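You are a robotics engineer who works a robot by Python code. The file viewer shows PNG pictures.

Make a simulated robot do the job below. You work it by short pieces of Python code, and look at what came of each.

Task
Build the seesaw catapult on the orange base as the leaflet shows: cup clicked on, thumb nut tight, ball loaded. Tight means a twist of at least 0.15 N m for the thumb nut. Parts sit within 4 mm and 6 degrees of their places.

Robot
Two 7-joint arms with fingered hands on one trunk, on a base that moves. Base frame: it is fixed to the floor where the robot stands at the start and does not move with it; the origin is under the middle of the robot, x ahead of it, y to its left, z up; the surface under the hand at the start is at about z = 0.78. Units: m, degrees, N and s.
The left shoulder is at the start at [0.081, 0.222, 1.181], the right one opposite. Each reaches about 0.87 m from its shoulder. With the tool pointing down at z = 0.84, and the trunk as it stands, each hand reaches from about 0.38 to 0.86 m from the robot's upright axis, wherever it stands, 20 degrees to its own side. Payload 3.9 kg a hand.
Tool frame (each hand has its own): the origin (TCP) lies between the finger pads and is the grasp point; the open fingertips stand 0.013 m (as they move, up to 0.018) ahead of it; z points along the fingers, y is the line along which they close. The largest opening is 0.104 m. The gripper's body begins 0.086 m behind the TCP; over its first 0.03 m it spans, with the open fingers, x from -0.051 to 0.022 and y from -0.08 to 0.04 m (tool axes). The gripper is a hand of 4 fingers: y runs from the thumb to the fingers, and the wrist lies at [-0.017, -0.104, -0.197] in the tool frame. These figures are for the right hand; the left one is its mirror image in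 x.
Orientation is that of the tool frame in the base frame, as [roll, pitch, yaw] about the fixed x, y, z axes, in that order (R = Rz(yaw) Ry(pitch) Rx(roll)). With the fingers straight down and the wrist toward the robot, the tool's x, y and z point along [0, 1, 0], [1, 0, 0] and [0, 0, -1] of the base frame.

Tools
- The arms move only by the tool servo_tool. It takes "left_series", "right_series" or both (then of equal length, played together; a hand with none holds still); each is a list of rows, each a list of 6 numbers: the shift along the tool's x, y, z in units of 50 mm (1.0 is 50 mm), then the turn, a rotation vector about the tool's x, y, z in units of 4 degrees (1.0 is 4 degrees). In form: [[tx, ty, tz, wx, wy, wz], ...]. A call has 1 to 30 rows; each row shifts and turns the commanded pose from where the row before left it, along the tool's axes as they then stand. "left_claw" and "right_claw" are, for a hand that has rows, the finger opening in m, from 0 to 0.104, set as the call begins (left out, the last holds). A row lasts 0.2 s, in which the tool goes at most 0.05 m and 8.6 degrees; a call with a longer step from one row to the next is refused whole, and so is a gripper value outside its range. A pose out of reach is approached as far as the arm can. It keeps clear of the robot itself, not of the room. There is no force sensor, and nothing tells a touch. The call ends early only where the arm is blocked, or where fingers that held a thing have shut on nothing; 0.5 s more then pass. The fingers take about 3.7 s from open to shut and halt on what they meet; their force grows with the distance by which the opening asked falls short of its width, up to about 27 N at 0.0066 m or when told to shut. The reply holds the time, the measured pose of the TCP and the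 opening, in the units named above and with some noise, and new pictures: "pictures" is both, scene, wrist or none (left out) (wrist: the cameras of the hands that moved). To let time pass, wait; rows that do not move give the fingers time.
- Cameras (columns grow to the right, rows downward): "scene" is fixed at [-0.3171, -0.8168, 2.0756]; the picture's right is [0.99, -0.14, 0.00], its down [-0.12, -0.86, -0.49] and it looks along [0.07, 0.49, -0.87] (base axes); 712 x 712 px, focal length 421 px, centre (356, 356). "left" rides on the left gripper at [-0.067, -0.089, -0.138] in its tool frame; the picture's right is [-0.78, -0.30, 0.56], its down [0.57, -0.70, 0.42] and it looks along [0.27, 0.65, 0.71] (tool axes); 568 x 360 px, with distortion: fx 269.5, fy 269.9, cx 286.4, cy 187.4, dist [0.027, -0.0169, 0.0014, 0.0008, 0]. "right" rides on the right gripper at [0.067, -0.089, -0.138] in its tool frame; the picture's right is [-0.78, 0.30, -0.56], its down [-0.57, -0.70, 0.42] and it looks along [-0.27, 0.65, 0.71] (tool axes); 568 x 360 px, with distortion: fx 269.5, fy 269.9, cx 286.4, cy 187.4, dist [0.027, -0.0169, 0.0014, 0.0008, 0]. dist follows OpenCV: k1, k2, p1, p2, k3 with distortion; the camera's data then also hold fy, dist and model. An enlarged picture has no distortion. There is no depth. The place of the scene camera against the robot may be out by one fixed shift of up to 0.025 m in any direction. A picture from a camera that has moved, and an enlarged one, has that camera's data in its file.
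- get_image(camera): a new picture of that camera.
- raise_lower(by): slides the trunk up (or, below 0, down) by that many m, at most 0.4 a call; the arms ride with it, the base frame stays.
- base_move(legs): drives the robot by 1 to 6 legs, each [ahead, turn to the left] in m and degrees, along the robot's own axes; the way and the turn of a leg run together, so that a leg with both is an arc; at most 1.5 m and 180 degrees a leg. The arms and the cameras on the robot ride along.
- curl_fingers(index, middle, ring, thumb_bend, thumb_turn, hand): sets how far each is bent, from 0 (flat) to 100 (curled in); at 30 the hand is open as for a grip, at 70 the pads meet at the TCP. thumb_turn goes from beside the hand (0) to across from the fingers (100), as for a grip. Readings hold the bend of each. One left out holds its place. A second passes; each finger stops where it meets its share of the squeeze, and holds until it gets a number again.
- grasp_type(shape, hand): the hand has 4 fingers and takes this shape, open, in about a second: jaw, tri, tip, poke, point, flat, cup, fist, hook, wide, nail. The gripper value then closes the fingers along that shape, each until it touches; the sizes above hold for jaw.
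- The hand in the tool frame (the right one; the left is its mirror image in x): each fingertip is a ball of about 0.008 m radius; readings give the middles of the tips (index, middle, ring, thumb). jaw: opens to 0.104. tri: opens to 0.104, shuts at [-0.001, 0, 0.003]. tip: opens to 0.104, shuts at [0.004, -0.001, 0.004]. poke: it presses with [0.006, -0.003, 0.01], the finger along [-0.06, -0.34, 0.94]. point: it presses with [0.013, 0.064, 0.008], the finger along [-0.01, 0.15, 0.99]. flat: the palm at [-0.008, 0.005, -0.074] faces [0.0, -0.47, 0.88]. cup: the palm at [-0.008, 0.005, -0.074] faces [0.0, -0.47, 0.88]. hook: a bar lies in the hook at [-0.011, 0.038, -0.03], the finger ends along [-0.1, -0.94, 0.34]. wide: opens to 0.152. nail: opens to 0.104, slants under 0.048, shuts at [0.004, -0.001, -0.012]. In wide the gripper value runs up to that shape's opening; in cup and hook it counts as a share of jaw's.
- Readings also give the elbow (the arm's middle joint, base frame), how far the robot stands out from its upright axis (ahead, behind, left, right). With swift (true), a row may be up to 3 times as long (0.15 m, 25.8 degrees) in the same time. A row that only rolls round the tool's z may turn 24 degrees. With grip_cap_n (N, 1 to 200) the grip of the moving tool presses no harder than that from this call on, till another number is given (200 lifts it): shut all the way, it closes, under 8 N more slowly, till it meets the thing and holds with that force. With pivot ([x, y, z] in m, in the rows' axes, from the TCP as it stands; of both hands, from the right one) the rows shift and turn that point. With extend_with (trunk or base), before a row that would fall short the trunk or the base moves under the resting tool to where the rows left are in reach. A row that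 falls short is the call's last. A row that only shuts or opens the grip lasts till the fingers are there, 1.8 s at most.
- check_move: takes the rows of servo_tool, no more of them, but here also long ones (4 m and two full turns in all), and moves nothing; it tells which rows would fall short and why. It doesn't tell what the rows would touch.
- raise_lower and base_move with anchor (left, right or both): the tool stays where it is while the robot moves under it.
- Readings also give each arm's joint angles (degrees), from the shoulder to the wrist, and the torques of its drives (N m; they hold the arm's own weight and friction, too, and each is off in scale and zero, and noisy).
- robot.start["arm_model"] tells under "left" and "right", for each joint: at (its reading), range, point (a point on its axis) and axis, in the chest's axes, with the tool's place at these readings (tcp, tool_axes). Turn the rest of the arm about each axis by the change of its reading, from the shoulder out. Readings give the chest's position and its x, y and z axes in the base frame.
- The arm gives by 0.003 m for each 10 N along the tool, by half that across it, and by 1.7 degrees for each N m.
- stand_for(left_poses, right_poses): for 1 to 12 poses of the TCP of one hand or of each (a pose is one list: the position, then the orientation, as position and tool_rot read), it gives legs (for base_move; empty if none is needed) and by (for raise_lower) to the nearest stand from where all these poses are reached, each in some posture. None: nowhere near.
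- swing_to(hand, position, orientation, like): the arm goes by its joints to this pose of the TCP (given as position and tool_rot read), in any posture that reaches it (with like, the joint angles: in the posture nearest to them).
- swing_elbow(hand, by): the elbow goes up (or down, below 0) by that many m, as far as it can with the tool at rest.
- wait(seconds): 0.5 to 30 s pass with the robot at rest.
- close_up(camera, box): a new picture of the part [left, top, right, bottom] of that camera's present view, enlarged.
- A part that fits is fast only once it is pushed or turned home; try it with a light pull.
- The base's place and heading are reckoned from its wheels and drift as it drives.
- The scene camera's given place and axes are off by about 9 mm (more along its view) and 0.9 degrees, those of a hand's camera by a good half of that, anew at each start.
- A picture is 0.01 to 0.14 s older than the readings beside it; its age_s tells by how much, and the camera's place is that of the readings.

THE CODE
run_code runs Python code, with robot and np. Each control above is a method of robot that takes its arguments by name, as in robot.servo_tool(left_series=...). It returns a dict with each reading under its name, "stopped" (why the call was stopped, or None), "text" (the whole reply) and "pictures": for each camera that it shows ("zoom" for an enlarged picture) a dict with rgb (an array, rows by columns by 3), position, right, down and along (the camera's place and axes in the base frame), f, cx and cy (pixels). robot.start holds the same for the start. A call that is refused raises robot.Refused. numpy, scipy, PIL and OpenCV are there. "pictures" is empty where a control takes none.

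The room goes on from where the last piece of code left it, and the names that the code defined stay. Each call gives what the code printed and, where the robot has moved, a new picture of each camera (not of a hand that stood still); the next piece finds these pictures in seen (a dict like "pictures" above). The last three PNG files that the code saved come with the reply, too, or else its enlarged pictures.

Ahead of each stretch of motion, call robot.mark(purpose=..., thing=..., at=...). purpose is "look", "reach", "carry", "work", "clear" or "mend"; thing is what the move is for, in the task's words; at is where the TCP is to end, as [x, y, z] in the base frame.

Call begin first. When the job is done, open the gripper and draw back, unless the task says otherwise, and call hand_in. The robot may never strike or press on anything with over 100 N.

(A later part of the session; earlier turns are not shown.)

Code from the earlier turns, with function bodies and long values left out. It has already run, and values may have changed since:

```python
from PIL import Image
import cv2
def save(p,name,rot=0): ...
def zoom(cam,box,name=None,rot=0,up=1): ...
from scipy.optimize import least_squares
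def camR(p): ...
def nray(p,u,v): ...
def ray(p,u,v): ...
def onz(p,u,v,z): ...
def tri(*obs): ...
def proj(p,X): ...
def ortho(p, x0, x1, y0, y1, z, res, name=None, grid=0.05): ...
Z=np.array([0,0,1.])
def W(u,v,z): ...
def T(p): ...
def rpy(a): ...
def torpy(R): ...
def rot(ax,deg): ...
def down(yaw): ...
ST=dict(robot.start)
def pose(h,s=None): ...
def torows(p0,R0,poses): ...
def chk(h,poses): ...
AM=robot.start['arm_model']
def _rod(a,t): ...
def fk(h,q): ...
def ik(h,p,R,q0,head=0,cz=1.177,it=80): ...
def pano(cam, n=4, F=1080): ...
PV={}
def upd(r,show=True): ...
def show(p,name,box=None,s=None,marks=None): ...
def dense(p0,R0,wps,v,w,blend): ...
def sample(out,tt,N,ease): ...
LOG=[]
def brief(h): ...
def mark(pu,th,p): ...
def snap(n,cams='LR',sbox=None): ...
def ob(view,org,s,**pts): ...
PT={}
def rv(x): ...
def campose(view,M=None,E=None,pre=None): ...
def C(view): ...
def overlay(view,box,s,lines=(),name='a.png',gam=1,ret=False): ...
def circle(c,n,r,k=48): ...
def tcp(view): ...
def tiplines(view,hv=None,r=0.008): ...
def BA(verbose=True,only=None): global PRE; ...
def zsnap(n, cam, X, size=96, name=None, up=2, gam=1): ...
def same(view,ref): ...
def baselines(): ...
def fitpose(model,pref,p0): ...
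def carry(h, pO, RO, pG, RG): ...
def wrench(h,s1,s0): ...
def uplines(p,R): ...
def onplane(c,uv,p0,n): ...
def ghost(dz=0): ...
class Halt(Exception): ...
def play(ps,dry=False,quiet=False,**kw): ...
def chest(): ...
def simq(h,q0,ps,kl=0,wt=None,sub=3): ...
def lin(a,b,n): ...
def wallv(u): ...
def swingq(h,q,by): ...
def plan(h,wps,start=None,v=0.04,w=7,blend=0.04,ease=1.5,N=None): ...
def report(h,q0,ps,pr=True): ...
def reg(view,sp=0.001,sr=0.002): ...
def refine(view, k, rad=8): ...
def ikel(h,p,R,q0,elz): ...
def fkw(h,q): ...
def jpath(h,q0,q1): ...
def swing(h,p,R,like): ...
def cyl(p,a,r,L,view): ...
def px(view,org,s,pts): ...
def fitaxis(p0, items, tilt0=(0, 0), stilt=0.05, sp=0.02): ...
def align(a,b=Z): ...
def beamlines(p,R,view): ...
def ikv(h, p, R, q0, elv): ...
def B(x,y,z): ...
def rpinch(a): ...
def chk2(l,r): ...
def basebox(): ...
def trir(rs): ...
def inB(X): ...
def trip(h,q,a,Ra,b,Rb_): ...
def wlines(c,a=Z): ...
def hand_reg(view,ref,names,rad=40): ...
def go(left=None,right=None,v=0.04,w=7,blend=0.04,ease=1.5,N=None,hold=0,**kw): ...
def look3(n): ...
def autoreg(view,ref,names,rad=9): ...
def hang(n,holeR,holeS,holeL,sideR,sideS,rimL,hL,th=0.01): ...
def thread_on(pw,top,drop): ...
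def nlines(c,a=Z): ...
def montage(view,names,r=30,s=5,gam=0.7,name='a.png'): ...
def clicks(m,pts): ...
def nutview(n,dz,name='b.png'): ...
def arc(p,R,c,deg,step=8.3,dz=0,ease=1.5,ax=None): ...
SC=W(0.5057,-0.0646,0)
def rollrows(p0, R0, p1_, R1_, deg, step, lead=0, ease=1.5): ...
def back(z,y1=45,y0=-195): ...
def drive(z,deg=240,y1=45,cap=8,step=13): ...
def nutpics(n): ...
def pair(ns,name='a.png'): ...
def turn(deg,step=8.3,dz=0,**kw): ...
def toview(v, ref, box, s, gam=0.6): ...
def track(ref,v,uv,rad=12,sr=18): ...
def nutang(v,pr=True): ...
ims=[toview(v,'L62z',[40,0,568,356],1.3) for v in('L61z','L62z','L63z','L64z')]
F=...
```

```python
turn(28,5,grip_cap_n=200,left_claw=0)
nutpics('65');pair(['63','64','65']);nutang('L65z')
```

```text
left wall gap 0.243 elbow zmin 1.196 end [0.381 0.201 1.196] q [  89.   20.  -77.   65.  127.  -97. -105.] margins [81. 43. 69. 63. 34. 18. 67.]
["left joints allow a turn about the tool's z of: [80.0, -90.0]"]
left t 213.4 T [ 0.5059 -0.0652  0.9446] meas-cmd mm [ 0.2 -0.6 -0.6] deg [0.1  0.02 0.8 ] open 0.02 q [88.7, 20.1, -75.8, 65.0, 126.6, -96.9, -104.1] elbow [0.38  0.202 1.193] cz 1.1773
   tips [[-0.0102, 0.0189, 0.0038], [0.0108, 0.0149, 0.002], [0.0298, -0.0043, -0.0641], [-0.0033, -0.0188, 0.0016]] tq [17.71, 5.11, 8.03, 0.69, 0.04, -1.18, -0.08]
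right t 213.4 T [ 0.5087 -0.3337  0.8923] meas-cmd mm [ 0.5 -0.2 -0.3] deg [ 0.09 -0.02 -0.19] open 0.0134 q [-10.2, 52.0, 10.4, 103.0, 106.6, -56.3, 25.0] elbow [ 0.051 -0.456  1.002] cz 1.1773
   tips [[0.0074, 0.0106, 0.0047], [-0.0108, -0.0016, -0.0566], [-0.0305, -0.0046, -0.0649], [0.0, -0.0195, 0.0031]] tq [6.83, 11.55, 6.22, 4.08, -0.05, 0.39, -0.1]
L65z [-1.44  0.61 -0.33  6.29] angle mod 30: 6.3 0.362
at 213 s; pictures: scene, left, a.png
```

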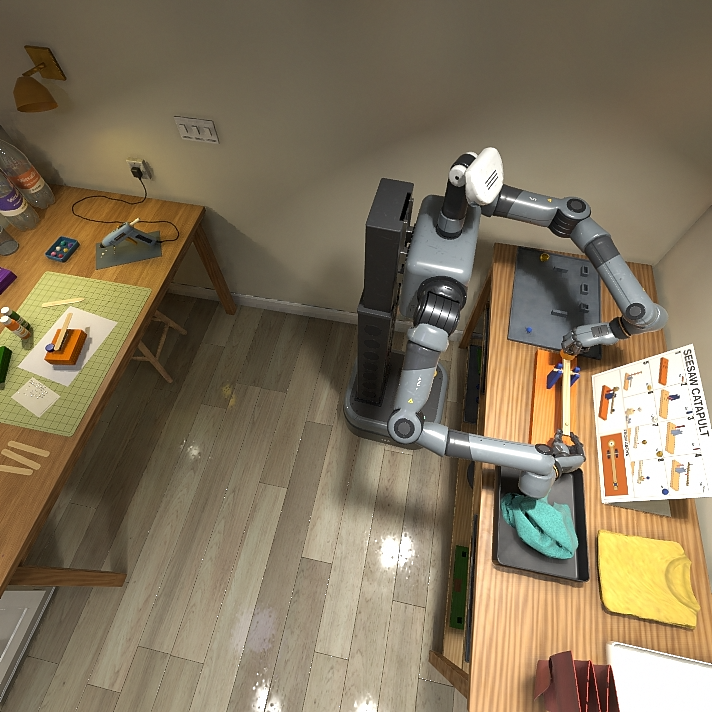

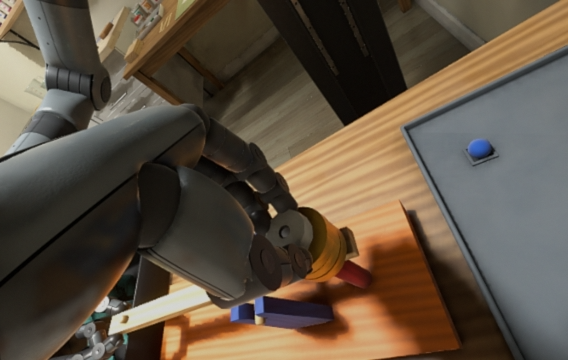

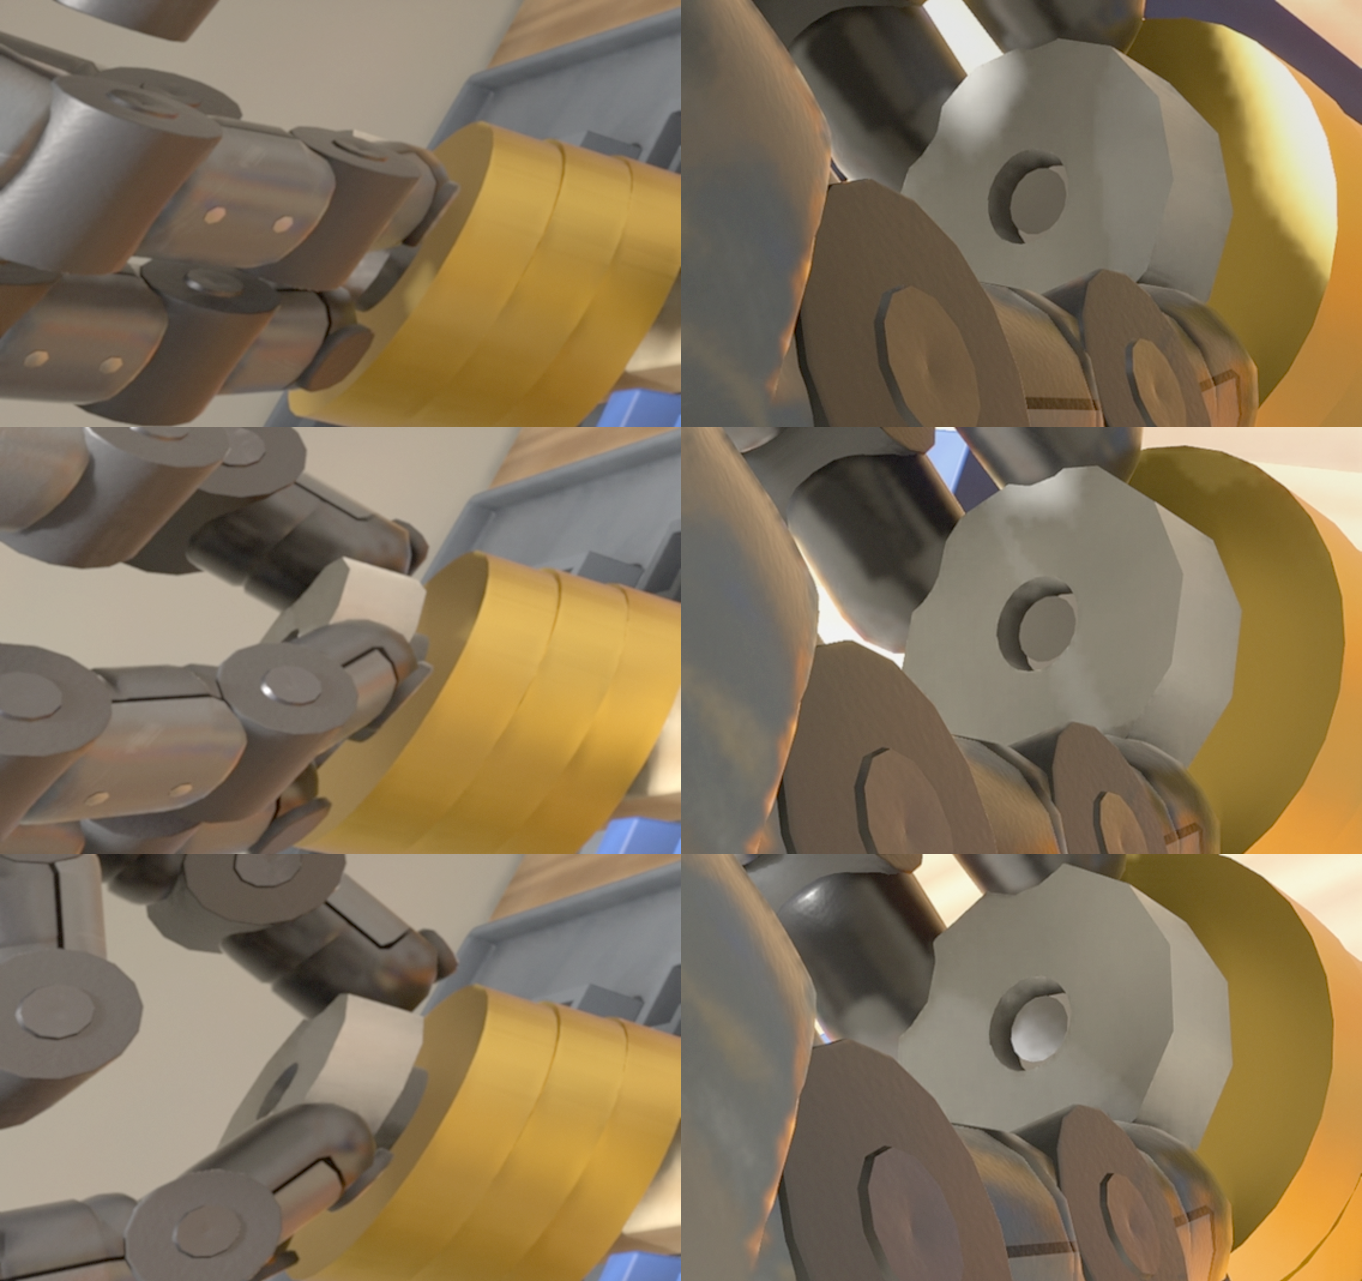

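```python
def gravX(h,q):
    m=AM[h];pp,RRx,pts,axs=fk(h,q);R=np.eye(3);X=np.zeros((7,21))
    for i in range(7):
        a=np.array(m['axis'][i]);a=a/np.linalg.norm(a);R=R@_rod(a,np.radians(q[i]-m['at'][i]))
        for j in range(i+1):
            for k in range(3): X[j,3*i+k]=axs[j]@np.cross(R[:,k],Z)
    return X
def lastdir(l,h):
    ps=l[2][h];o=simq(h,l[3][h],ps);Q=np.array([l[3][h]]+[x[0] for x in o]);z=np.zeros(7)
    for d in np.diff(Q,axis=0): z=np.clip(z+d/0.3,-1,1)
    return z,np.abs(Q[-1]-Q[0]).max()
D=[]
for i,l in enumerate(LOG):
    if len(l)>=5 and 'left' in l[2]:
        z,mv=lastdir(l,'left');s=l[1]
        if mv>3: D.append((i,s['time'],gravX('left',s['left_joint angles']),z,np.array(s['left_joint torques']),s['left_opening']))
print(len(D))
sg=np.array([.4,.4,.3,.3,.1,.1,.04])
def rowsX(d): return np.hstack([d[2],np.diag(d[3]),np.eye(7)])
use=[d for d in D if d[1]<208]
A_=np.vstack([rowsX(d)/sg[:,None] for d in use]);b_=np.concatenate([d[4]/sg for d in use])
sol=least_squares(lambda x:np.r_[A_@x-b_,x*0.01],np.zeros(35),loss='soft_l1')
print('friction',sol.x[21:28].round(2),'zero',sol.x[28:].round(2))
res=np.array([d[4]-rowsX(d)@sol.x for d in D]);print('mad',(1.48*np.median(np.abs(res),axis=0)).round(3))
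def w6(q,r,sg):
    pp,RRx,pts,axs=fk('left',q);J=np.c_[np.cross(axs,pp-pts),axs]
    A=np.vstack([J/sg[:,None],np.diag([.1,.1,.1,10,10,.5])]);x=np.linalg.lstsq(A,np.r_[r/sg,np.zeros(6)],rcond=None)[0]
    return x,np.sqrt(np.diag(np.linalg.inv(A.T@A)))
for d,r in zip(D,res):
    if d[1]>140:
        x,sd=w6(LOG[d[0]][1]['left_joint angles'],r,sg);print(d[1],d[5],r.round(2),x.round(2))
print(sd.round(2))
```

```text
44
friction [ 0.19  0.48 -0.09 -0.1  -0.04  0.03  0.02] zero [-2.01 -0.69 -0.4   0.58  0.41 -0.14  0.16]
mad [0.46  0.713 0.305 0.337 0.134 0.173 0.075]
141.8 0.023 [-1.31 -0.7  -0.75  0.68 -0.02  0.67 -0.15] [ 0.38 -1.96 -4.07 -0.01 -0.03 -0.05]
146.0 0.0373 [ 0.26  0.73  0.21 -0.45 -0.02 -0.23 -0.01] [ 0.32  0.92  0.96 -0.01  0.06  0.01]
151.7 0.023 [ 1.02 -0.49  0.39  0.03 -0.08  0.17 -0.08] [ 0.78 -1.36  1.06  0.05 -0.03 -0.09]
156.6 0.0374 [-0.1   0.49  0.15 -0.23 -0.15 -0.2  -0.01] [ 0.49  0.68  0.57 -0.   -0.   -0.03]
162.9 0.0213 [ 0.51 -0.86 -0.01  0.59 -0.06  0.22 -0.23] [ 0.43 -1.5  -0.45  0.06 -0.05 -0.27]
167.8 0.0354 [-0.61  1.19 -0.07  0.13 -0.11 -0.06  0.01] [ 0.76  0.81 -0.35 -0.07 -0.01 -0.04]
173.8 0.0227 [ 0.76 -0.66  0.13  0.23  0.09  0.32 -0.1 ] [ 0.36 -1.71  0.16  0.03 -0.02 -0.07]
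178.7 0.0376 [-0.22  0.48 -0.13 -0.16 -0.04 -0.07 -0.06] [ 0.6   0.61 -0.26 -0.02  0.02 -0.08]
185.1 0.0226 [ 0.08 -0.48  0.03  0.11 -0.2  -0.04 -0.03] [ 0.35 -0.21 -0.11  0.07 -0.05 -0.1 ]
189.9 0.0386 [ 0.42  0.62  0.23 -0.43 -0.11 -0.01 -0.07] [ 0.72  0.18  0.68 -0.02  0.07 -0.09]
194.4 0.0228 [-0.23 -0.08  0.07 -0.21 -0.07  0.31  0.05] [ 1.15 -1.87 -1.25 -0.06  0.03 -0.03]
196.7 0.0222 [ 0.67 -0.76  1.14 -0.41  0.48  0.36  0.  ] [-0.12 -1.82  1.6  -0.06  0.08 -0.02]
199.2 0.0222 [ 0.52 -0.33 -0.21  0.86  0.1   0.53 -0.14] [ 0.38 -2.04 -0.94  0.01 -0.05 -0.08]
203.6 0.0372 [-1.05  1.62 -0.06  0.38 -0.05 -0.14  0.  ] [ 0.1   1.28  0.19 -0.1  -0.01 -0.04]
207.6 0.0211 [-0.62  0.19 -0.41 -0.19  0.05 -0.03 -0.04] [ 0.65 -0.02 -1.2  -0.03  0.02 -0.05]
209.6 0.0212 [ 0.51  0.31  0.62 -0.23  0.17 -0.13 -0.09] [-0.25  0.71  1.88 -0.05  0.04 -0.15]
211.4 0.0207 [ 0.17 -0.04  0.26  0.24  0.15 -0.4  -0.07] [-0.91  0.96  1.22  0.    0.01 -0.17]
213.4 0.02 [ 0.01  0.99 -0.75  0.19 -0.25 -1.24 -0.14] [-1.09  4.25  1.26  0.02 -0.01 -0.4 ]
[0.54 0.52 0.63 0.09 0.09 0.06]
at 213 s; pictures: none, as the robot has not moved
```

```python
def est(l=None):
    l=l or LOG[-1];z,_=lastdir(l,'left');s=l[1];d=(0,0,gravX('left',s['left_joint angles']),z)
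    r=np.array(s['left_joint torques'])-rowsX(d)@sol.x;x,_=w6(s['left_joint angles'],r,sg);print('res',r.round(2),'wrench',x.round(2));return x
snap('65','L')
turn(12,4);est()
nutpics('66');pair(['64','65','66']);nutang('L66z')
```

```text
left wall gap 0.300 elbow zmin 1.193 end [0.378 0.178 1.193] q [  90.   16.  -76.   60.  124. -104. -115.] margins [80. 39. 71. 58. 38. 11. 57.]
["left joints allow a turn about the tool's z of: [70.0, -100.0]"]
left t 214.9 T [ 0.5058 -0.0648  0.9446] meas-cmd mm [ 0.1 -0.2 -0.6] deg [-0.1  0.2  1.1] open 0.0196 q [90.4, 16.2, -77.0, 60.7, 125.6, -102.9, -114.3] elbow [0.379 0.182 1.195] cz 1.1785
   tips [[-0.0085, 0.0194, 0.0041], [0.0108, 0.0149, 0.002], [0.0298, -0.0043, -0.0641], [-0.0019, -0.0187, 0.0028]] tq [17.3, 4.92, 7.67, 0.48, -0.1, -1.49, -0.13]
right t 214.9 T [ 0.5087 -0.3336  0.8923] meas-cmd mm [ 0.4 -0.  -0.3] deg [ 0.09 -0.02 -0.19] open 0.0134 q [-10.3, 52.1, 10.5, 103.2, 106.7, -56.3, 25.2] elbow [ 0.053 -0.456  1.002] cz 1.1785
   tips [[0.0074, 0.0106, 0.0047], [-0.0108, -0.0016, -0.0566], [-0.0305, -0.0046, -0.0649], [0.0, -0.0195, 0.0031]] tq [6.63, 11.66, 6.29, 3.91, -0.25, 0.53, 0.01]
res [-0.28  0.63 -0.81  0.14 -0.36 -1.44 -0.19] wrench [-1.24  4.71  1.02  0.05 -0.02 -0.53]
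L66z [-2.01  0.68  0.78  5.81] angle mod 30: 5.8 0.356
at 215 s; pictures: scene, left, L.png, a.png
```

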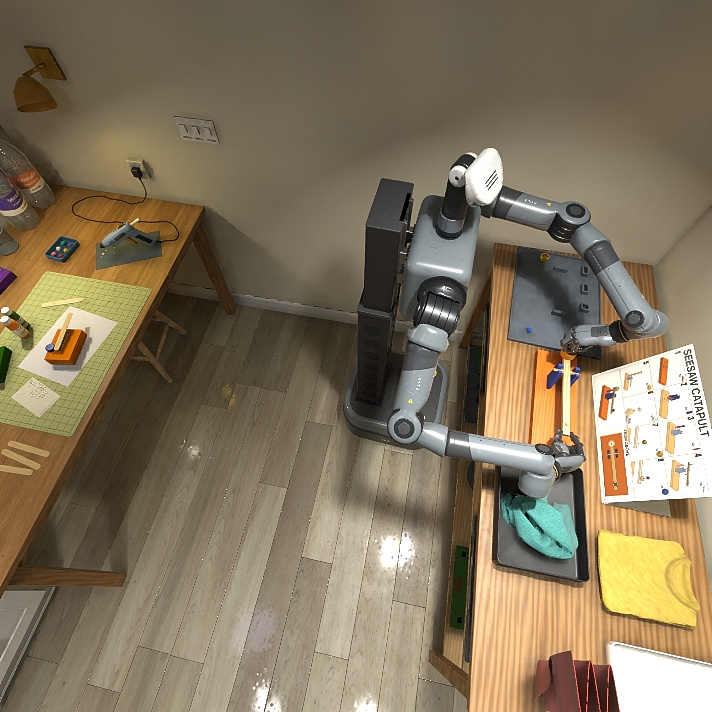

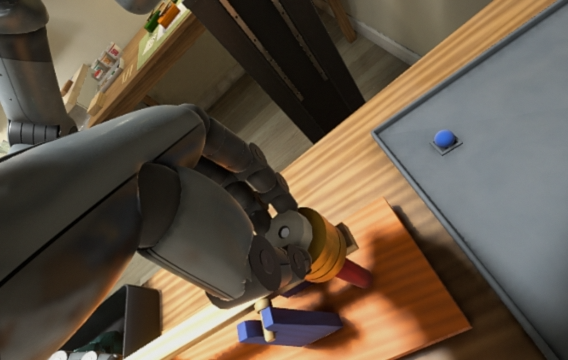

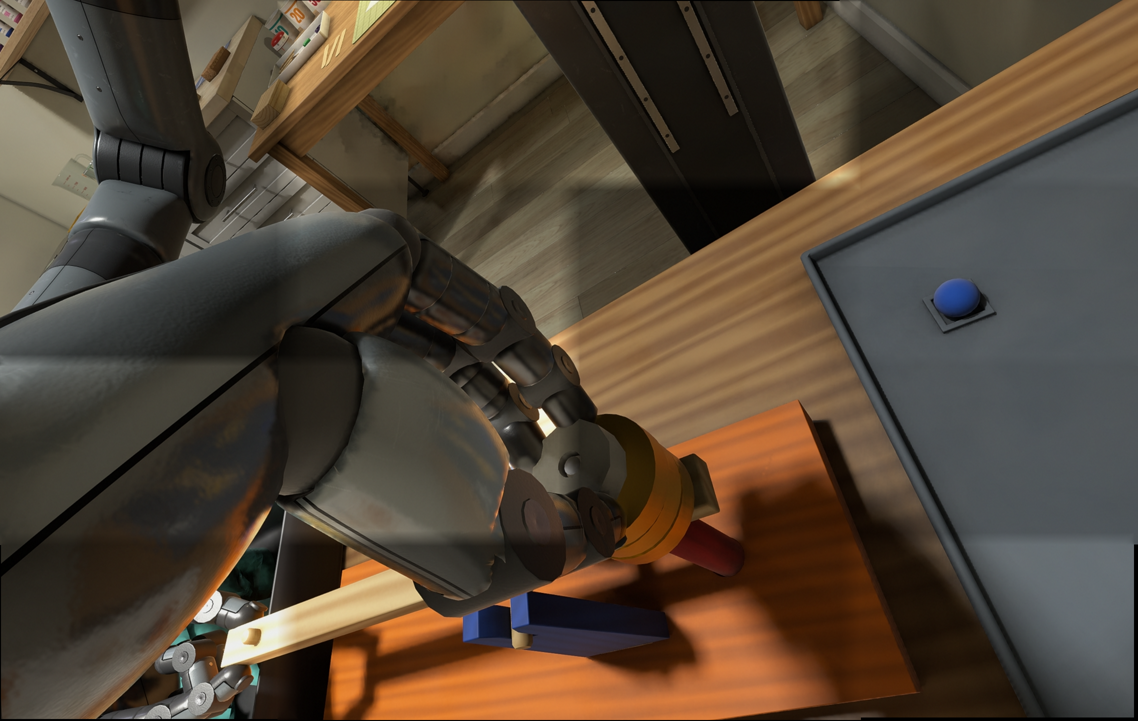

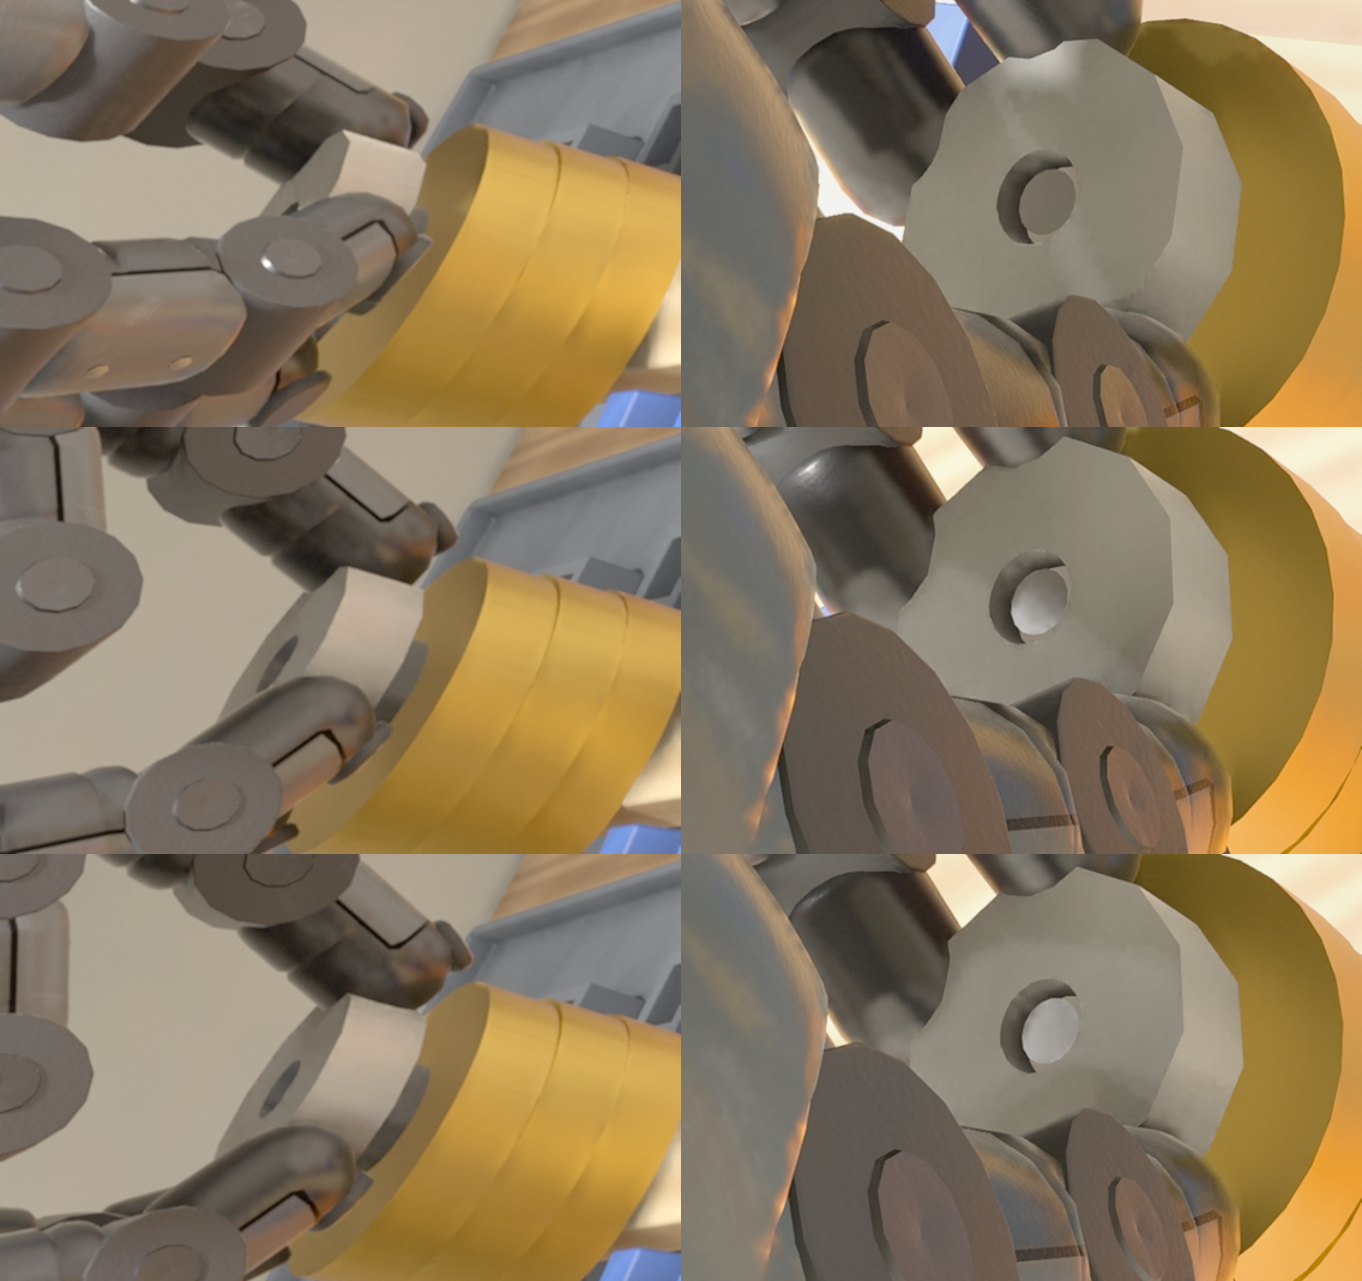

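```python
cands=[]
for v in PV:
    try:
        c=C(v);uv=proj(c,PT['cup'])[0];d=(PT['cup']-c['position'])@c['along'];H_,W_=c['rgb'].shape[:2]
        if d>0 and 20<uv[0]<W_-20 and 20<uv[1]<H_-20: cands.append((round(c['f']/d/1000,2),v,uv.round(0),T(c['position']).round(3)))
    except Exception as e: pass
for x in sorted(cands,key=lambda x:-x[0]): print(x)
zsnap('R66c','right',PT['cup']-Z*0.008,96);same('R66c','R64')
best=[x[1] for x in sorted(cands,key=lambda x:-x[0])][:8]+['R66c']
ims=[]
for v in best:
    c=C(v);u,w=proj(c,PT['cup']-Z*0.008)[0];k=c['f']/((PT['cup']-c['position'])@c['along'])/1000;r=int(45*k)
    ims.append(cv2.resize(overlay(v,[u-r,w-r,u+r,w+r],450/(2*r),[circle(PT['cup'],Z,0.016)],None,0.6,True),(450,450)))
Image.fromarray(np.vstack([np.hstack(ims[i:i+3]) for i in(0,3,6)])).save('a.png');print(best)
```

```text
(np.float64(4.47), 'L35p', array([ 376., 1355.]), array([0.298, 0.184, 0.938]))
(np.float64(2.77), 'L0', array([1421., 1097.]), array([0.374, 0.291, 1.191]))
(np.float64(2.12), 'L46', array([ 435., 1274.]), array([ 0.456, -0.163,  1.079]))
(np.float64(2.09), 'L42p', array([ 448., 1274.]), array([ 0.453, -0.164,  1.093]))
(np.float64(1.86), 'L49', array([551., 913.]), array([ 0.488, -0.173,  1.08 ]))
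(np.float64(1.85), 'R22', array([  41., 1378.]), array([ 0.434, -0.439,  1.029]))
(np.float64(1.84), 'R25', array([  62., 1357.]), array([ 0.438, -0.433,  1.029]))
(np.float64(1.69), 'R20', array([ 102., 1244.]), array([ 0.415, -0.474,  1.016]))
(np.float64(1.69), 'R21', array([ 104., 1243.]), array([ 0.414, -0.475,  1.015]))
(np.float64(1.54), 'S0', array([244., 110.]), array([ 0.02 , -0.86 ,  2.061]))
(np.float64(1.54), 'S1', array([244., 110.]), array([ 0.02 , -0.86 ,  2.061]))
(np.float64(1.54), 'S2t', array([244., 110.]), array([ 0.02 , -0.86 ,  2.061]))
(np.float64(1.4), 'R2', array([575., 210.]), array([ 0.393, -0.495,  1.01 ]))
(np.float64(1.0), 'R64', array([ 32., 320.]), array([ 0.439, -0.434,  1.03 ]))
(np.float64(0.76), 'R9', array([139.,  21.]), array([ 0.393, -0.495,  1.012]))
(np.float64(0.25), 'Sfull', array([545., 256.]), array([ 0.02 , -0.86 ,  2.061]))
['L35p', 'L0', 'L46', 'L42p', 'L49', 'R22', 'R25', 'R20', 'R66c']
at 215 s; pictures: a.png
```

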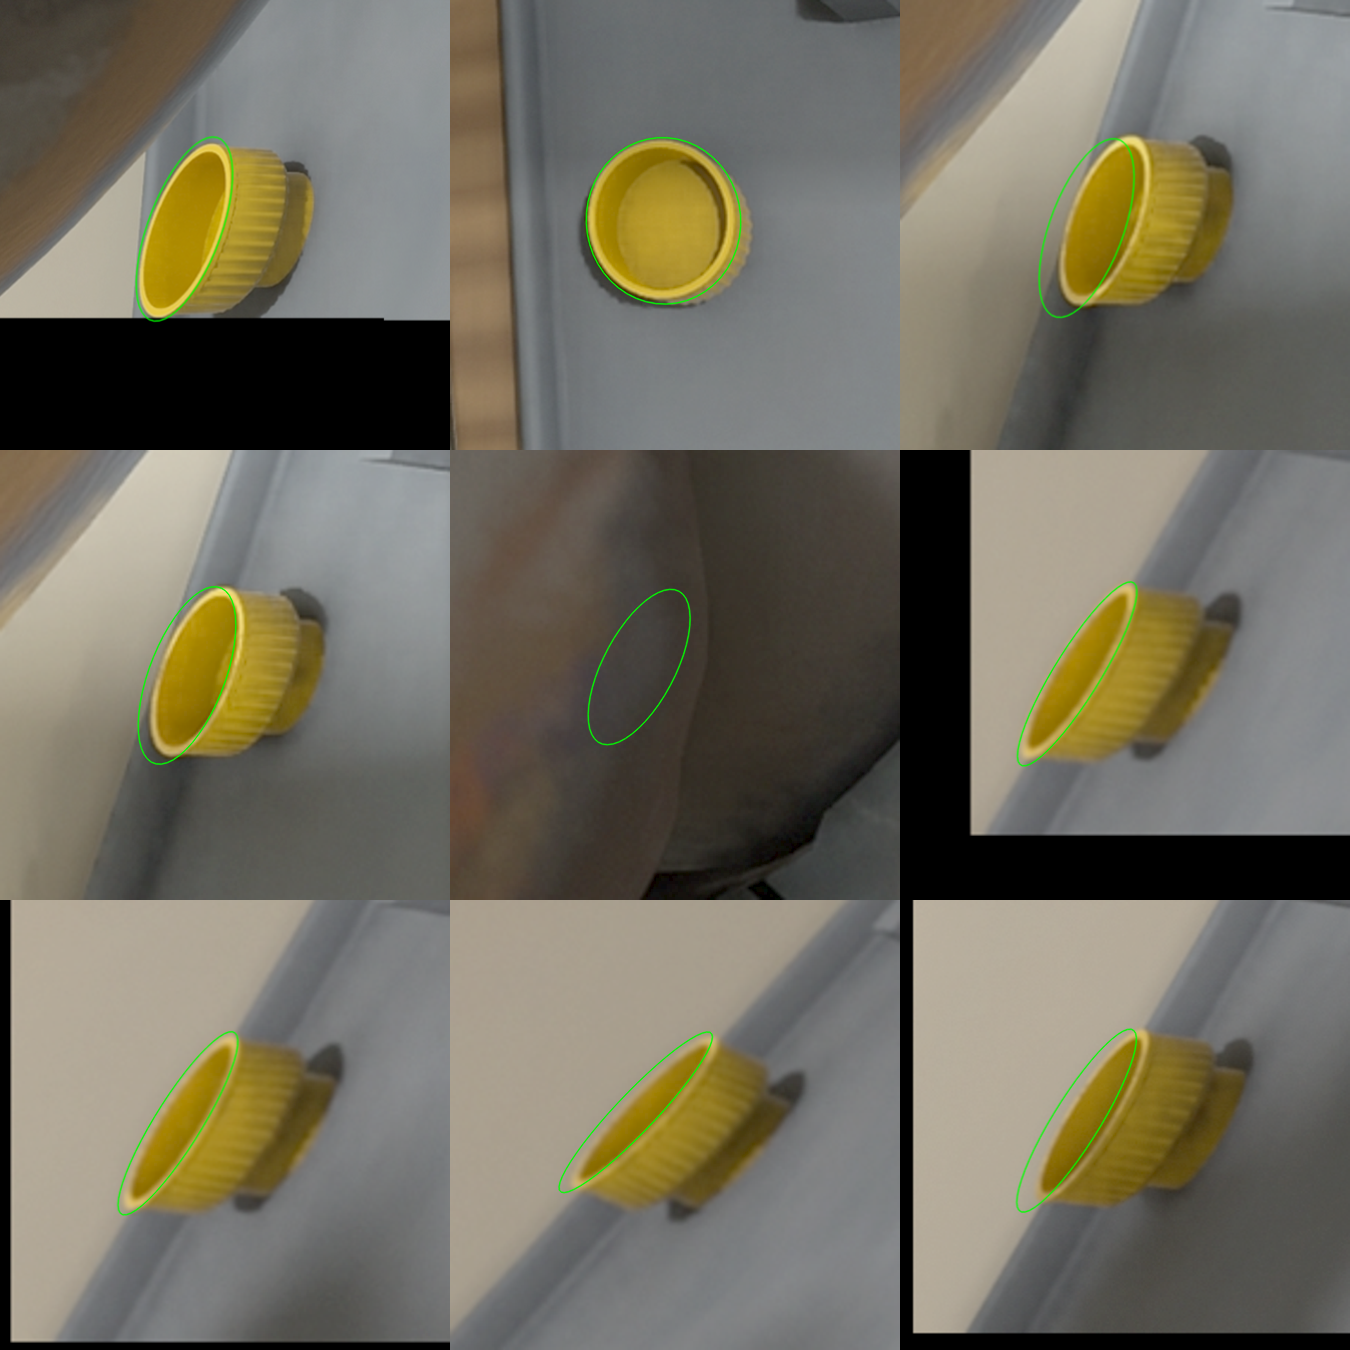

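```python
def crop_org(v):
    c=C(v);u,w=proj(c,PT['cup']-Z*0.008)[0];k=c['f']/((PT['cup']-c['position'])@c['along'])/1000;r=int(45*k);return (int(u-r),int(w-r)),450/(2*r)
o,s=crop_org('L0')
for uv,z in(((527-450,20),0.7935),((541-450,430),0.7935),((503-450,20),0.7935),((541-450,20),0.7845),((555-450,430),0.7845)):
    (oo,d),=px('L0',o,s,[uv]);print(T(oo+d*(z-oo[2])/d[2]))
print([wallv(u) for u in(0.1,0.2,0.3,0.45)])
for i,l in enumerate(LOG):
    s=l[1];p,R=pose('left',s)
    if T(p)[1]>0.2: print(i,s['time'],T(p),round(np.degrees(np.arctan2(*T(R[:,1])[1::-1]))),s['left_joint angles'],T(s['left_elbow']).round(3),s['chest position'][2])
```

```text
[0.5044 0.4668 0.7935]
[0.4202 0.4698 0.7935]
[0.5053 0.4726 0.7935]
[0.5069 0.4674 0.7845]
[0.4211 0.4707 0.7845]
[0.48415596, 0.48939595999999996, 0.49463596, 0.50249596]
0 5.7 [0.6055 0.3152 0.9651] 0 [22.5, 30.8, -0.9, 110.1, 26.5, -92.3, 16.7] [0.213 0.361 0.96 ] 1.1768
1 7.5 [0.6101 0.3157 0.8801] -1 [16.1, 28.3, -4.1, 104.8, 22.8, -80.4, 14.8] [0.185 0.352 0.938] 1.1768
2 9.2 [0.6104 0.3156 0.8801] -1 [16.1, 28.4, -4.0, 104.8, 23.2, -80.2, 14.3] [0.185 0.352 0.938] 1.1768
11 26.9 [0.6136 0.4072 0.8929] -2 [16.6, 37.1, 3.3, 98.1, 35.4, -77.5, 5.7] [0.184 0.393 0.968] 1.1779
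12 28.6 [0.613  0.4084 0.8928] -2 [16.4, 37.1, 3.4, 98.4, 35.3, -77.6, 5.8] [0.184 0.394 0.97 ] 1.1778
18 41.9 [0.6085 0.2267 0.8727] -10 [17.8, 20.6, -10.0, 106.0, 19.1, -81.3, 10.9] [0.193 0.31  0.926] 1.1784
19 43.4 [0.6076 0.2272 0.8741] -10 [17.7, 20.5, -10.0, 106.3, 19.0, -81.5, 11.0] [0.193 0.31  0.926] 1.1784
25 54.5 [0.5211 0.2605 0.8128] -2 [-2.1, 28.3, -13.6, 119.0, 14.4, -73.4, 22.6] [0.088 0.355 0.915] 1.1764
26 56.2 [0.5218 0.26   0.8132] -2 [-2.1, 28.3, -13.5, 119.1, 14.4, -73.4, 22.7] [0.088 0.355 0.915] 1.1764
42 91.5 [0.4875 0.2967 0.7971] -15 [-10.1, 38.9, -8.4, 121.9, 31.8, -64.1, 8.8] [0.049 0.397 0.948] 1.1768
43 93.2 [0.4875 0.2968 0.7967] -15 [-10.1, 38.9, -8.4, 121.9, 31.8, -64.1, 8.8] [0.049 0.397 0.948] 1.1768
49 106.2 [0.3964 0.2316 0.8059] -10 [-25.1, 31.7, -16.6, 138.5, 10.9, -67.8, 18.8] [-0.031  0.365  0.943] 1.1766
50 108.8 [0.3968 0.2355 0.797 ] 36 [-22.1, 12.6, -26.3, 129.9, -28.9, -84.6, 56.5] [-0.02   0.269  0.903] 1.1761
51 111.4 [0.397  0.2346 0.799 ] 36 [-22.4, 12.6, -26.5, 130.1, -29.1, -84.4, 56.6] [-0.023  0.27   0.905] 1.1761
at 215 s; pictures: none, as the robot has not moved
```

```python
cupg=PT['cup']+Z*(-0.002)
qref=[-10.1,38.9,-8.4,121.9,31.8,-64.1,8.8]
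cp,cR=chest()
for yaw in(0,10,20,30,40):
    for elv in(0.39,0.37):
        q=ikv('left',cupg+Z*0.06,down(yaw),qref,elv);pts=fk('left',q)[2]
        o=simq('left',q,lin((cupg+Z*0.06,down(yaw)),(cupg,down(yaw)),6))
        print(yaw,elv,q.round(0),'el',T(cp+cR@pts[3]).round(3),'j5-7 v',[round(T(cp+cR@p)[1],3) for p in pts[4:]],'-> down',o[-1][0].round(0),o[-1][1].round(3))
```

```text
0 0.39 [-14.  33.  17. 124.  38. -77.   3.] el [0.028 0.388 0.943] j5-7 v [np.float64(0.402), np.float64(0.453), np.float64(0.453)] -> down [-16.  30.  13. 118.  34. -68.  -1.] [0.017 0.372 0.934]
0 0.37 [-12.  28.  19. 124.  35. -80.  -1.] el [0.039 0.367 0.928] j5-7 v [np.float64(0.386), np.float64(0.453), np.float64(0.453)] -> down [-14.  25.  15. 118.  32. -71.  -5.] [0.026 0.351 0.921]
10 0.39 [-15.  33.  14. 125.  29. -76.  15.] el [0.024 0.388 0.943] j5-7 v [np.float64(0.395), np.float64(0.434), np.float64(0.44)] -> down [-17.  30.  10. 119.  25. -67.  13.] [0.013 0.371 0.935]
10 0.37 [-13.  28.  15. 125.  27. -79.  11.] el [0.033 0.366 0.928] j5-7 v [np.float64(0.38), np.float64(0.434), np.float64(0.44)] -> down [-15.  25.  12. 119.  23. -70.   9.] [0.02  0.35  0.922]
20 0.39 [-15.  34.  10. 126.  21. -78.  27.] el [0.024 0.388 0.943] j5-7 v [np.float64(0.39), np.float64(0.416), np.float64(0.427)] -> down [-17.  31.   6. 119.  17. -69.  27.] [0.012 0.372 0.936]
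20 0.37 [-13.  28.  12. 126.  19. -80.  23.] el [0.033 0.366 0.928] j5-7 v [np.float64(0.374), np.float64(0.416), np.float64(0.427)] -> down [-15.  25.   8. 119.  15. -71.  22.] [0.019 0.351 0.922]
30 0.39 [-14.  33.   7. 126.  14. -81.  38.] el [0.03  0.385 0.94 ] j5-7 v [np.float64(0.382), np.float64(0.398), np.float64(0.415)] -> down [-16.  31.   3. 119.   9. -72.  39.] [0.017 0.371 0.934]
30 0.37 [-12.  29.   9. 125.  12. -83.  35.] el [0.036 0.367 0.928] j5-7 v [np.float64(0.369), np.float64(0.398), np.float64(0.415)] -> down [-15.  26.   5. 119.   7. -73.  35.] [0.021 0.353 0.923]
40 0.39 [-11.  30.   5. 125.   6. -87.  46.] el [0.043 0.371 0.93 ] j5-7 v [np.float64(0.367), np.float64(0.382), np.float64(0.403)] -> down [-14.  28.   2. 118.   1. -77.  48.] [0.027 0.359 0.925]
40 0.37 [-11.  29.   6. 125.   5. -87.  45.] el [0.044 0.366 0.927] j5-7 v [np.float64(0.363), np.float64(0.382), np.float64(0.403)] -> down [-14.  27.   2. 118.   1. -77.  47.] [0.028 0.354 0.922]
at 215 s; pictures: none, as the robot has not moved
```

```python
wl=[np.array([W(u,wallv(u),0.78) for u in np.linspace(0.3,0.887,12)]),np.array([W(0.8871,0.5254,z) for z in np.linspace(0.78,1.3,8)])]
a=overlay('L0',[0,0,2272,1440],0.3,wl[:1],None,0.7,True)
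b=overlay('L42p',[0,0,2272,1440],0.3,wl,None,0.7,True)
c=overlay('R22',[0,0,2272,1440],0.3,wl,None,0.7,True)
d=overlay('L35p',[0,0,2272,1440],0.3,wl,None,0.7,True)
Image.fromarray(np.vstack([np.hstack([a,b]),np.hstack([c,d])])).save('a.png')
overlay('L0',[1000,600,1700,1440],1.2,wl[:1],'b.png',0.6)
```

```text
at 215 s; pictures: a.png, b.png
```

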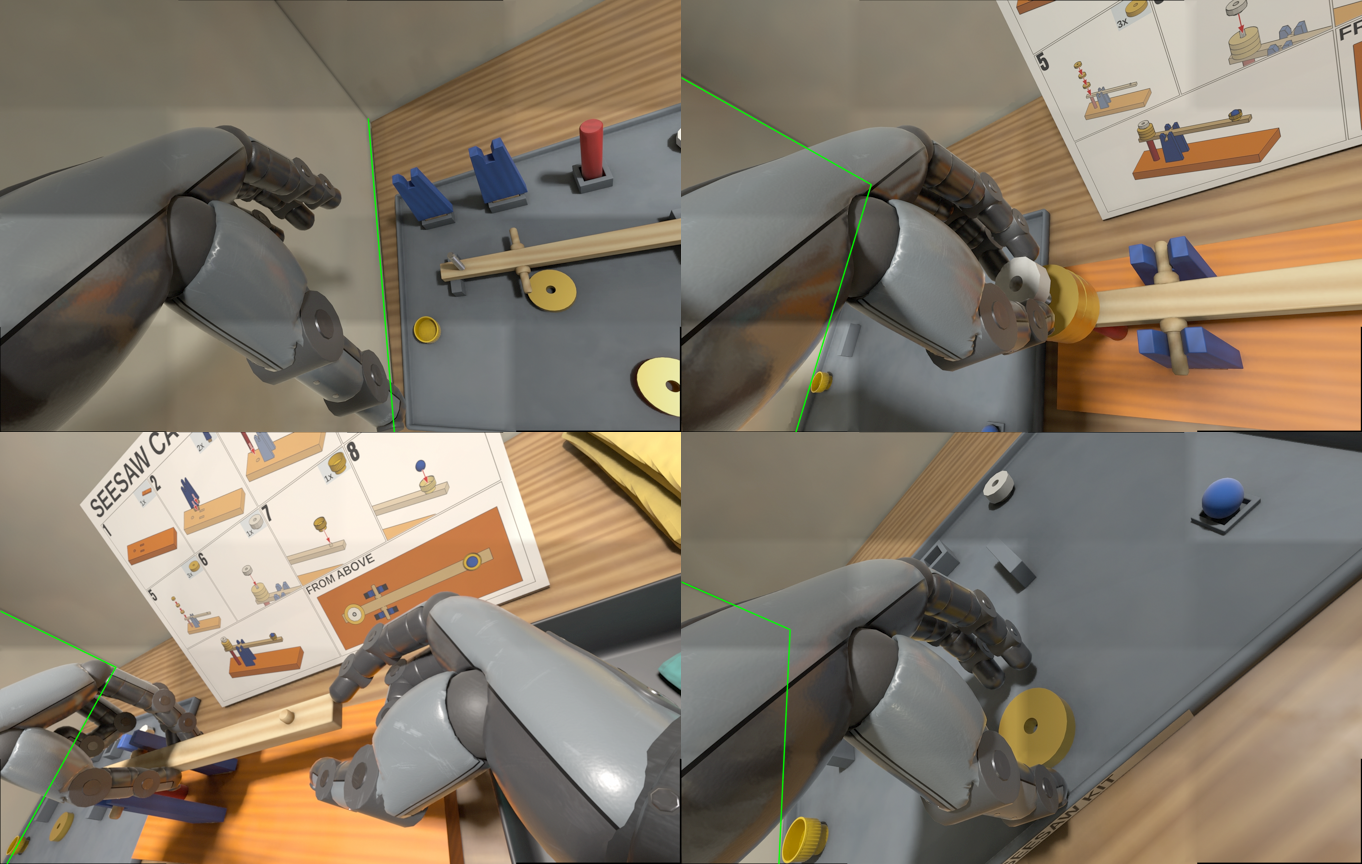

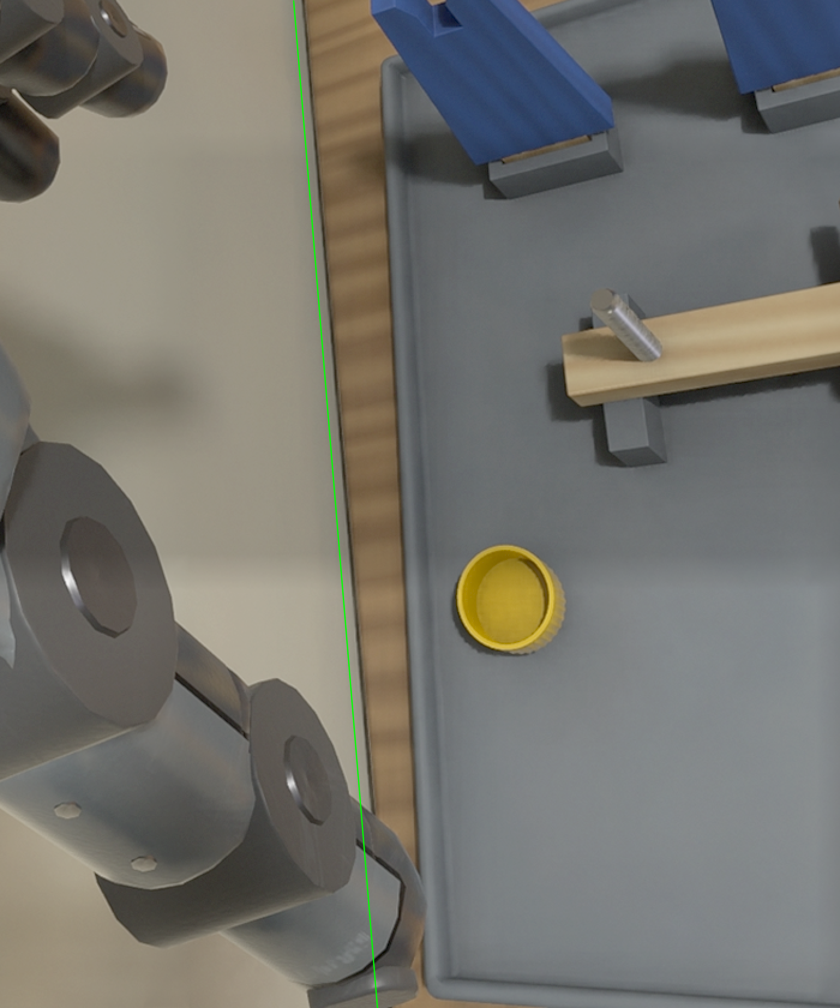

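```python
def cupR(yaw,tilt=10): return down(yaw)@rot([0,1,0],tilt)
RC=cupR(10);print(T(RC[:,0]),T(RC[:,2]))
def jp(q0,q1,n=11):
    for t in np.linspace(0,1,n):
        q=np.array(q0)+(np.array(q1)-q0)*t;p,R,pts,_=fk('left',q);print('  tcp',T(cp+cR@p).round(3),'z',T(cR@R[:,2]).round(2),'el',T(cp+cR@pts[3]).round(3),'wr',T(cp+cR@pts[5]).round(3))
wp=[(SC+Z*0.972,down(-180)),(W(0.50,0.0,1.0),down(-150))]
ps=plan('left',wp,v=0.03,w=8);g,q1=report('left',ST['left_joint angles'],ps);print(len(ps))
pre=cupg-RC[:,2]*0.05+W(0,-0.01,0)
q2=ikv('left',pre,RC,qref,0.36);print(q2.round(0),T(pre))
jp(q1,q2)
```

```text
[-0.171   0.9698  0.1736] [-0.0302  0.171  -0.9848]
left wall gap 0.198 elbow zmin 1.201 end [0.368 0.3   1.232] q [ 90.  41. -75.  84. 134. -89. -89.] margins [78. 39. 70. 59. 30. 11. 57.]
6
[-13.  27.   6. 126.  11. -79.  13.] [0.4581 0.4174 0.852 ]
  tcp [0.5 0.  1. ] z [-0.  0. -1.] el [0.368 0.3   1.232] wr [0.599 0.038 1.197]
  tcp [ 0.498 -0.003  0.965] z [ 0.02  0.05 -1.  ] el [0.367 0.31  1.183] wr [0.588 0.036 1.165]
  tcp [ 0.499 -0.004  0.939] z [ 0.04  0.07 -1.  ] el [0.357 0.32  1.135] wr [0.578 0.044 1.142]
  tcp [ 0.506 -0.001  0.92 ] z [ 0.05  0.07 -1.  ] el [0.339 0.329 1.089] wr [0.568 0.063 1.125]
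  tcp [0.517 0.013 0.906] z [ 0.05  0.07 -1.  ] el [0.313 0.338 1.046] wr [0.557 0.092 1.111]
  tcp [0.531 0.041 0.893] z [ 0.04  0.07 -1.  ] el [0.279 0.347 1.008] wr [0.544 0.131 1.097]
  tcp [0.543 0.086 0.881] z [ 0.03  0.06 -1.  ] el [0.239 0.353 0.975] wr [0.526 0.179 1.083]
  tcp [0.548 0.15  0.868] z [ 0.01  0.06 -1.  ] el [0.193 0.358 0.95 ] wr [0.499 0.233 1.069]
  tcp [0.538 0.23  0.856] z [-0.01  0.07 -1.  ] el [0.142 0.361 0.932] wr [0.461 0.287 1.057]
  tcp [0.509 0.321 0.848] z [-0.02  0.1  -0.99] el [0.089 0.361 0.923] wr [0.414 0.339 1.049]
  tcp [0.458 0.417 0.852] z [-0.03  0.17 -0.98] el [0.034 0.358 0.924] wr [0.358 0.382 1.048]
at 215 s; pictures: none, as the robot has not moved
```

```python
for (u,v,z,yaw) in((0.52,0.10,0.99,-165),(0.53,0.12,0.99,-150),(0.55,0.12,0.99,-140)):
    wp=[(SC+Z*0.975,down(-180)),(W(u,v,z),down(yaw))]
    ps=plan('left',wp,v=0.04,w=8);g,q1=report('left',ST['left_joint angles'],ps);print(len(ps))
    jp(q1,q2,9)
```

```text
left wall gap 0.164 elbow zmin 1.202 end [0.356 0.334 1.228] q [  87.   47.  -76.   83.  131. -102. -109.] margins [78. 39. 71. 59. 33. 10. 58.]
7
  tcp [0.52 0.1  0.99] z [-0.  0. -1.] el [0.356 0.334 1.228] wr [0.625 0.111 1.187]
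  tcp [0.517 0.091 0.941] z [ 0.05  0.1  -0.99] el [0.354 0.341 1.17 ] wr [0.608 0.098 1.145]
  tcp [0.517 0.082 0.906] z [ 0.1   0.17 -0.98] el [0.338 0.349 1.112] wr [0.589 0.1   1.116]
  tcp [0.521 0.083 0.883] z [ 0.11  0.2  -0.97] el [0.311 0.356 1.058] wr [0.57  0.119 1.097]
  tcp [0.529 0.101 0.868] z [ 0.08  0.21 -0.97] el [0.272 0.362 1.011] wr [0.548 0.156 1.083]
  tcp [0.536 0.143 0.857] z [ 0.03  0.2  -0.98] el [0.222 0.366 0.971] wr [0.52  0.207 1.07 ]
  tcp [0.534 0.213 0.848] z [-0.02  0.17 -0.99] el [0.164 0.367 0.943] wr [0.48  0.267 1.058]
  tcp [0.511 0.308 0.844] z [-0.04  0.14 -0.99] el [0.1   0.365 0.926] wr [0.426 0.329 1.049]
  tcp [0.458 0.417 0.852] z [-0.03  0.17 -0.98] el [0.034 0.358 0.924] wr [0.358 0.382 1.048]
left wall gap 0.138 elbow zmin 1.203 end [0.344 0.359 1.229] q [  86.   53.  -76.   84.  133.  -96. -100.] margins [78. 39. 71. 59. 31. 11. 58.]
7
  tcp [0.53 0.12 0.99] z [-0.  0. -1.] el [0.344 0.359 1.229] wr [0.629 0.158 1.187]
  tcp [0.525 0.11  0.94 ] z [ 0.03  0.11 -0.99] el [0.343 0.363 1.173] wr [0.612 0.138 1.143]
  tcp [0.523 0.1   0.904] z [ 0.05  0.18 -0.98] el [0.33  0.367 1.117] wr [0.592 0.132 1.114]
  tcp [0.525 0.097 0.881] z [ 0.06  0.2  -0.98] el [0.304 0.371 1.064] wr [0.571 0.143 1.094]
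  tcp [0.532 0.112 0.866] z [ 0.05  0.2  -0.98] el [0.266 0.374 1.015] wr [0.548 0.172 1.08 ]
  tcp [0.538 0.15  0.857] z [ 0.01  0.18 -0.98] el [0.219 0.375 0.975] wr [0.519 0.217 1.069]
  tcp [0.536 0.217 0.849] z [-0.02  0.15 -0.99] el [0.162 0.373 0.946] wr [0.479 0.272 1.058]
  tcp [0.512 0.309 0.845] z [-0.04  0.13 -0.99] el [0.099 0.368 0.928] wr [0.425 0.33  1.05 ]
  tcp [0.458 0.417 0.852] z [-0.03  0.17 -0.98] el [0.034 0.358 0.924] wr [0.358 0.382 1.048]
left wall gap 0.139 elbow zmin 1.202 end [0.344 0.358 1.228] q [ 86.  53. -76.  80. 134. -92. -95.] margins [78. 39. 71. 59. 30. 11. 58.]
8
  tcp [0.55 0.12 0.99] z [-0.  0. -1.] el [0.344 0.358 1.228] wr [0.641 0.174 1.187]
  tcp [0.539 0.11  0.937] z [-0.    0.11 -0.99] el [0.343 0.362 1.172] wr [0.624 0.152 1.14 ]
  tcp [0.533 0.1   0.899] z [ 0.01  0.17 -0.99] el [0.33  0.367 1.116] wr [0.602 0.143 1.107]
  tcp [0.533 0.098 0.875] z [ 0.02  0.19 -0.98] el [0.304 0.371 1.063] wr [0.579 0.151 1.086]
  tcp [0.537 0.112 0.86 ] z [ 0.01  0.19 -0.98] el [0.266 0.374 1.015] wr [0.554 0.178 1.073]
  tcp [0.542 0.151 0.851] z [-0.02  0.16 -0.99] el [0.218 0.375 0.975] wr [0.523 0.221 1.062]
  tcp [0.538 0.217 0.845] z [-0.04  0.13 -0.99] el [0.162 0.373 0.945] wr [0.481 0.275 1.053]
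  tcp [0.513 0.31  0.843] z [-0.04  0.12 -0.99] el [0.099 0.368 0.928] wr [0.426 0.332 1.047]
  tcp [0.458 0.417 0.852] z [-0.03  0.17 -0.98] el [0.034 0.358 0.924] wr [0.358 0.382 1.048]
at 215 s; pictures: none, as the robot has not moved
```

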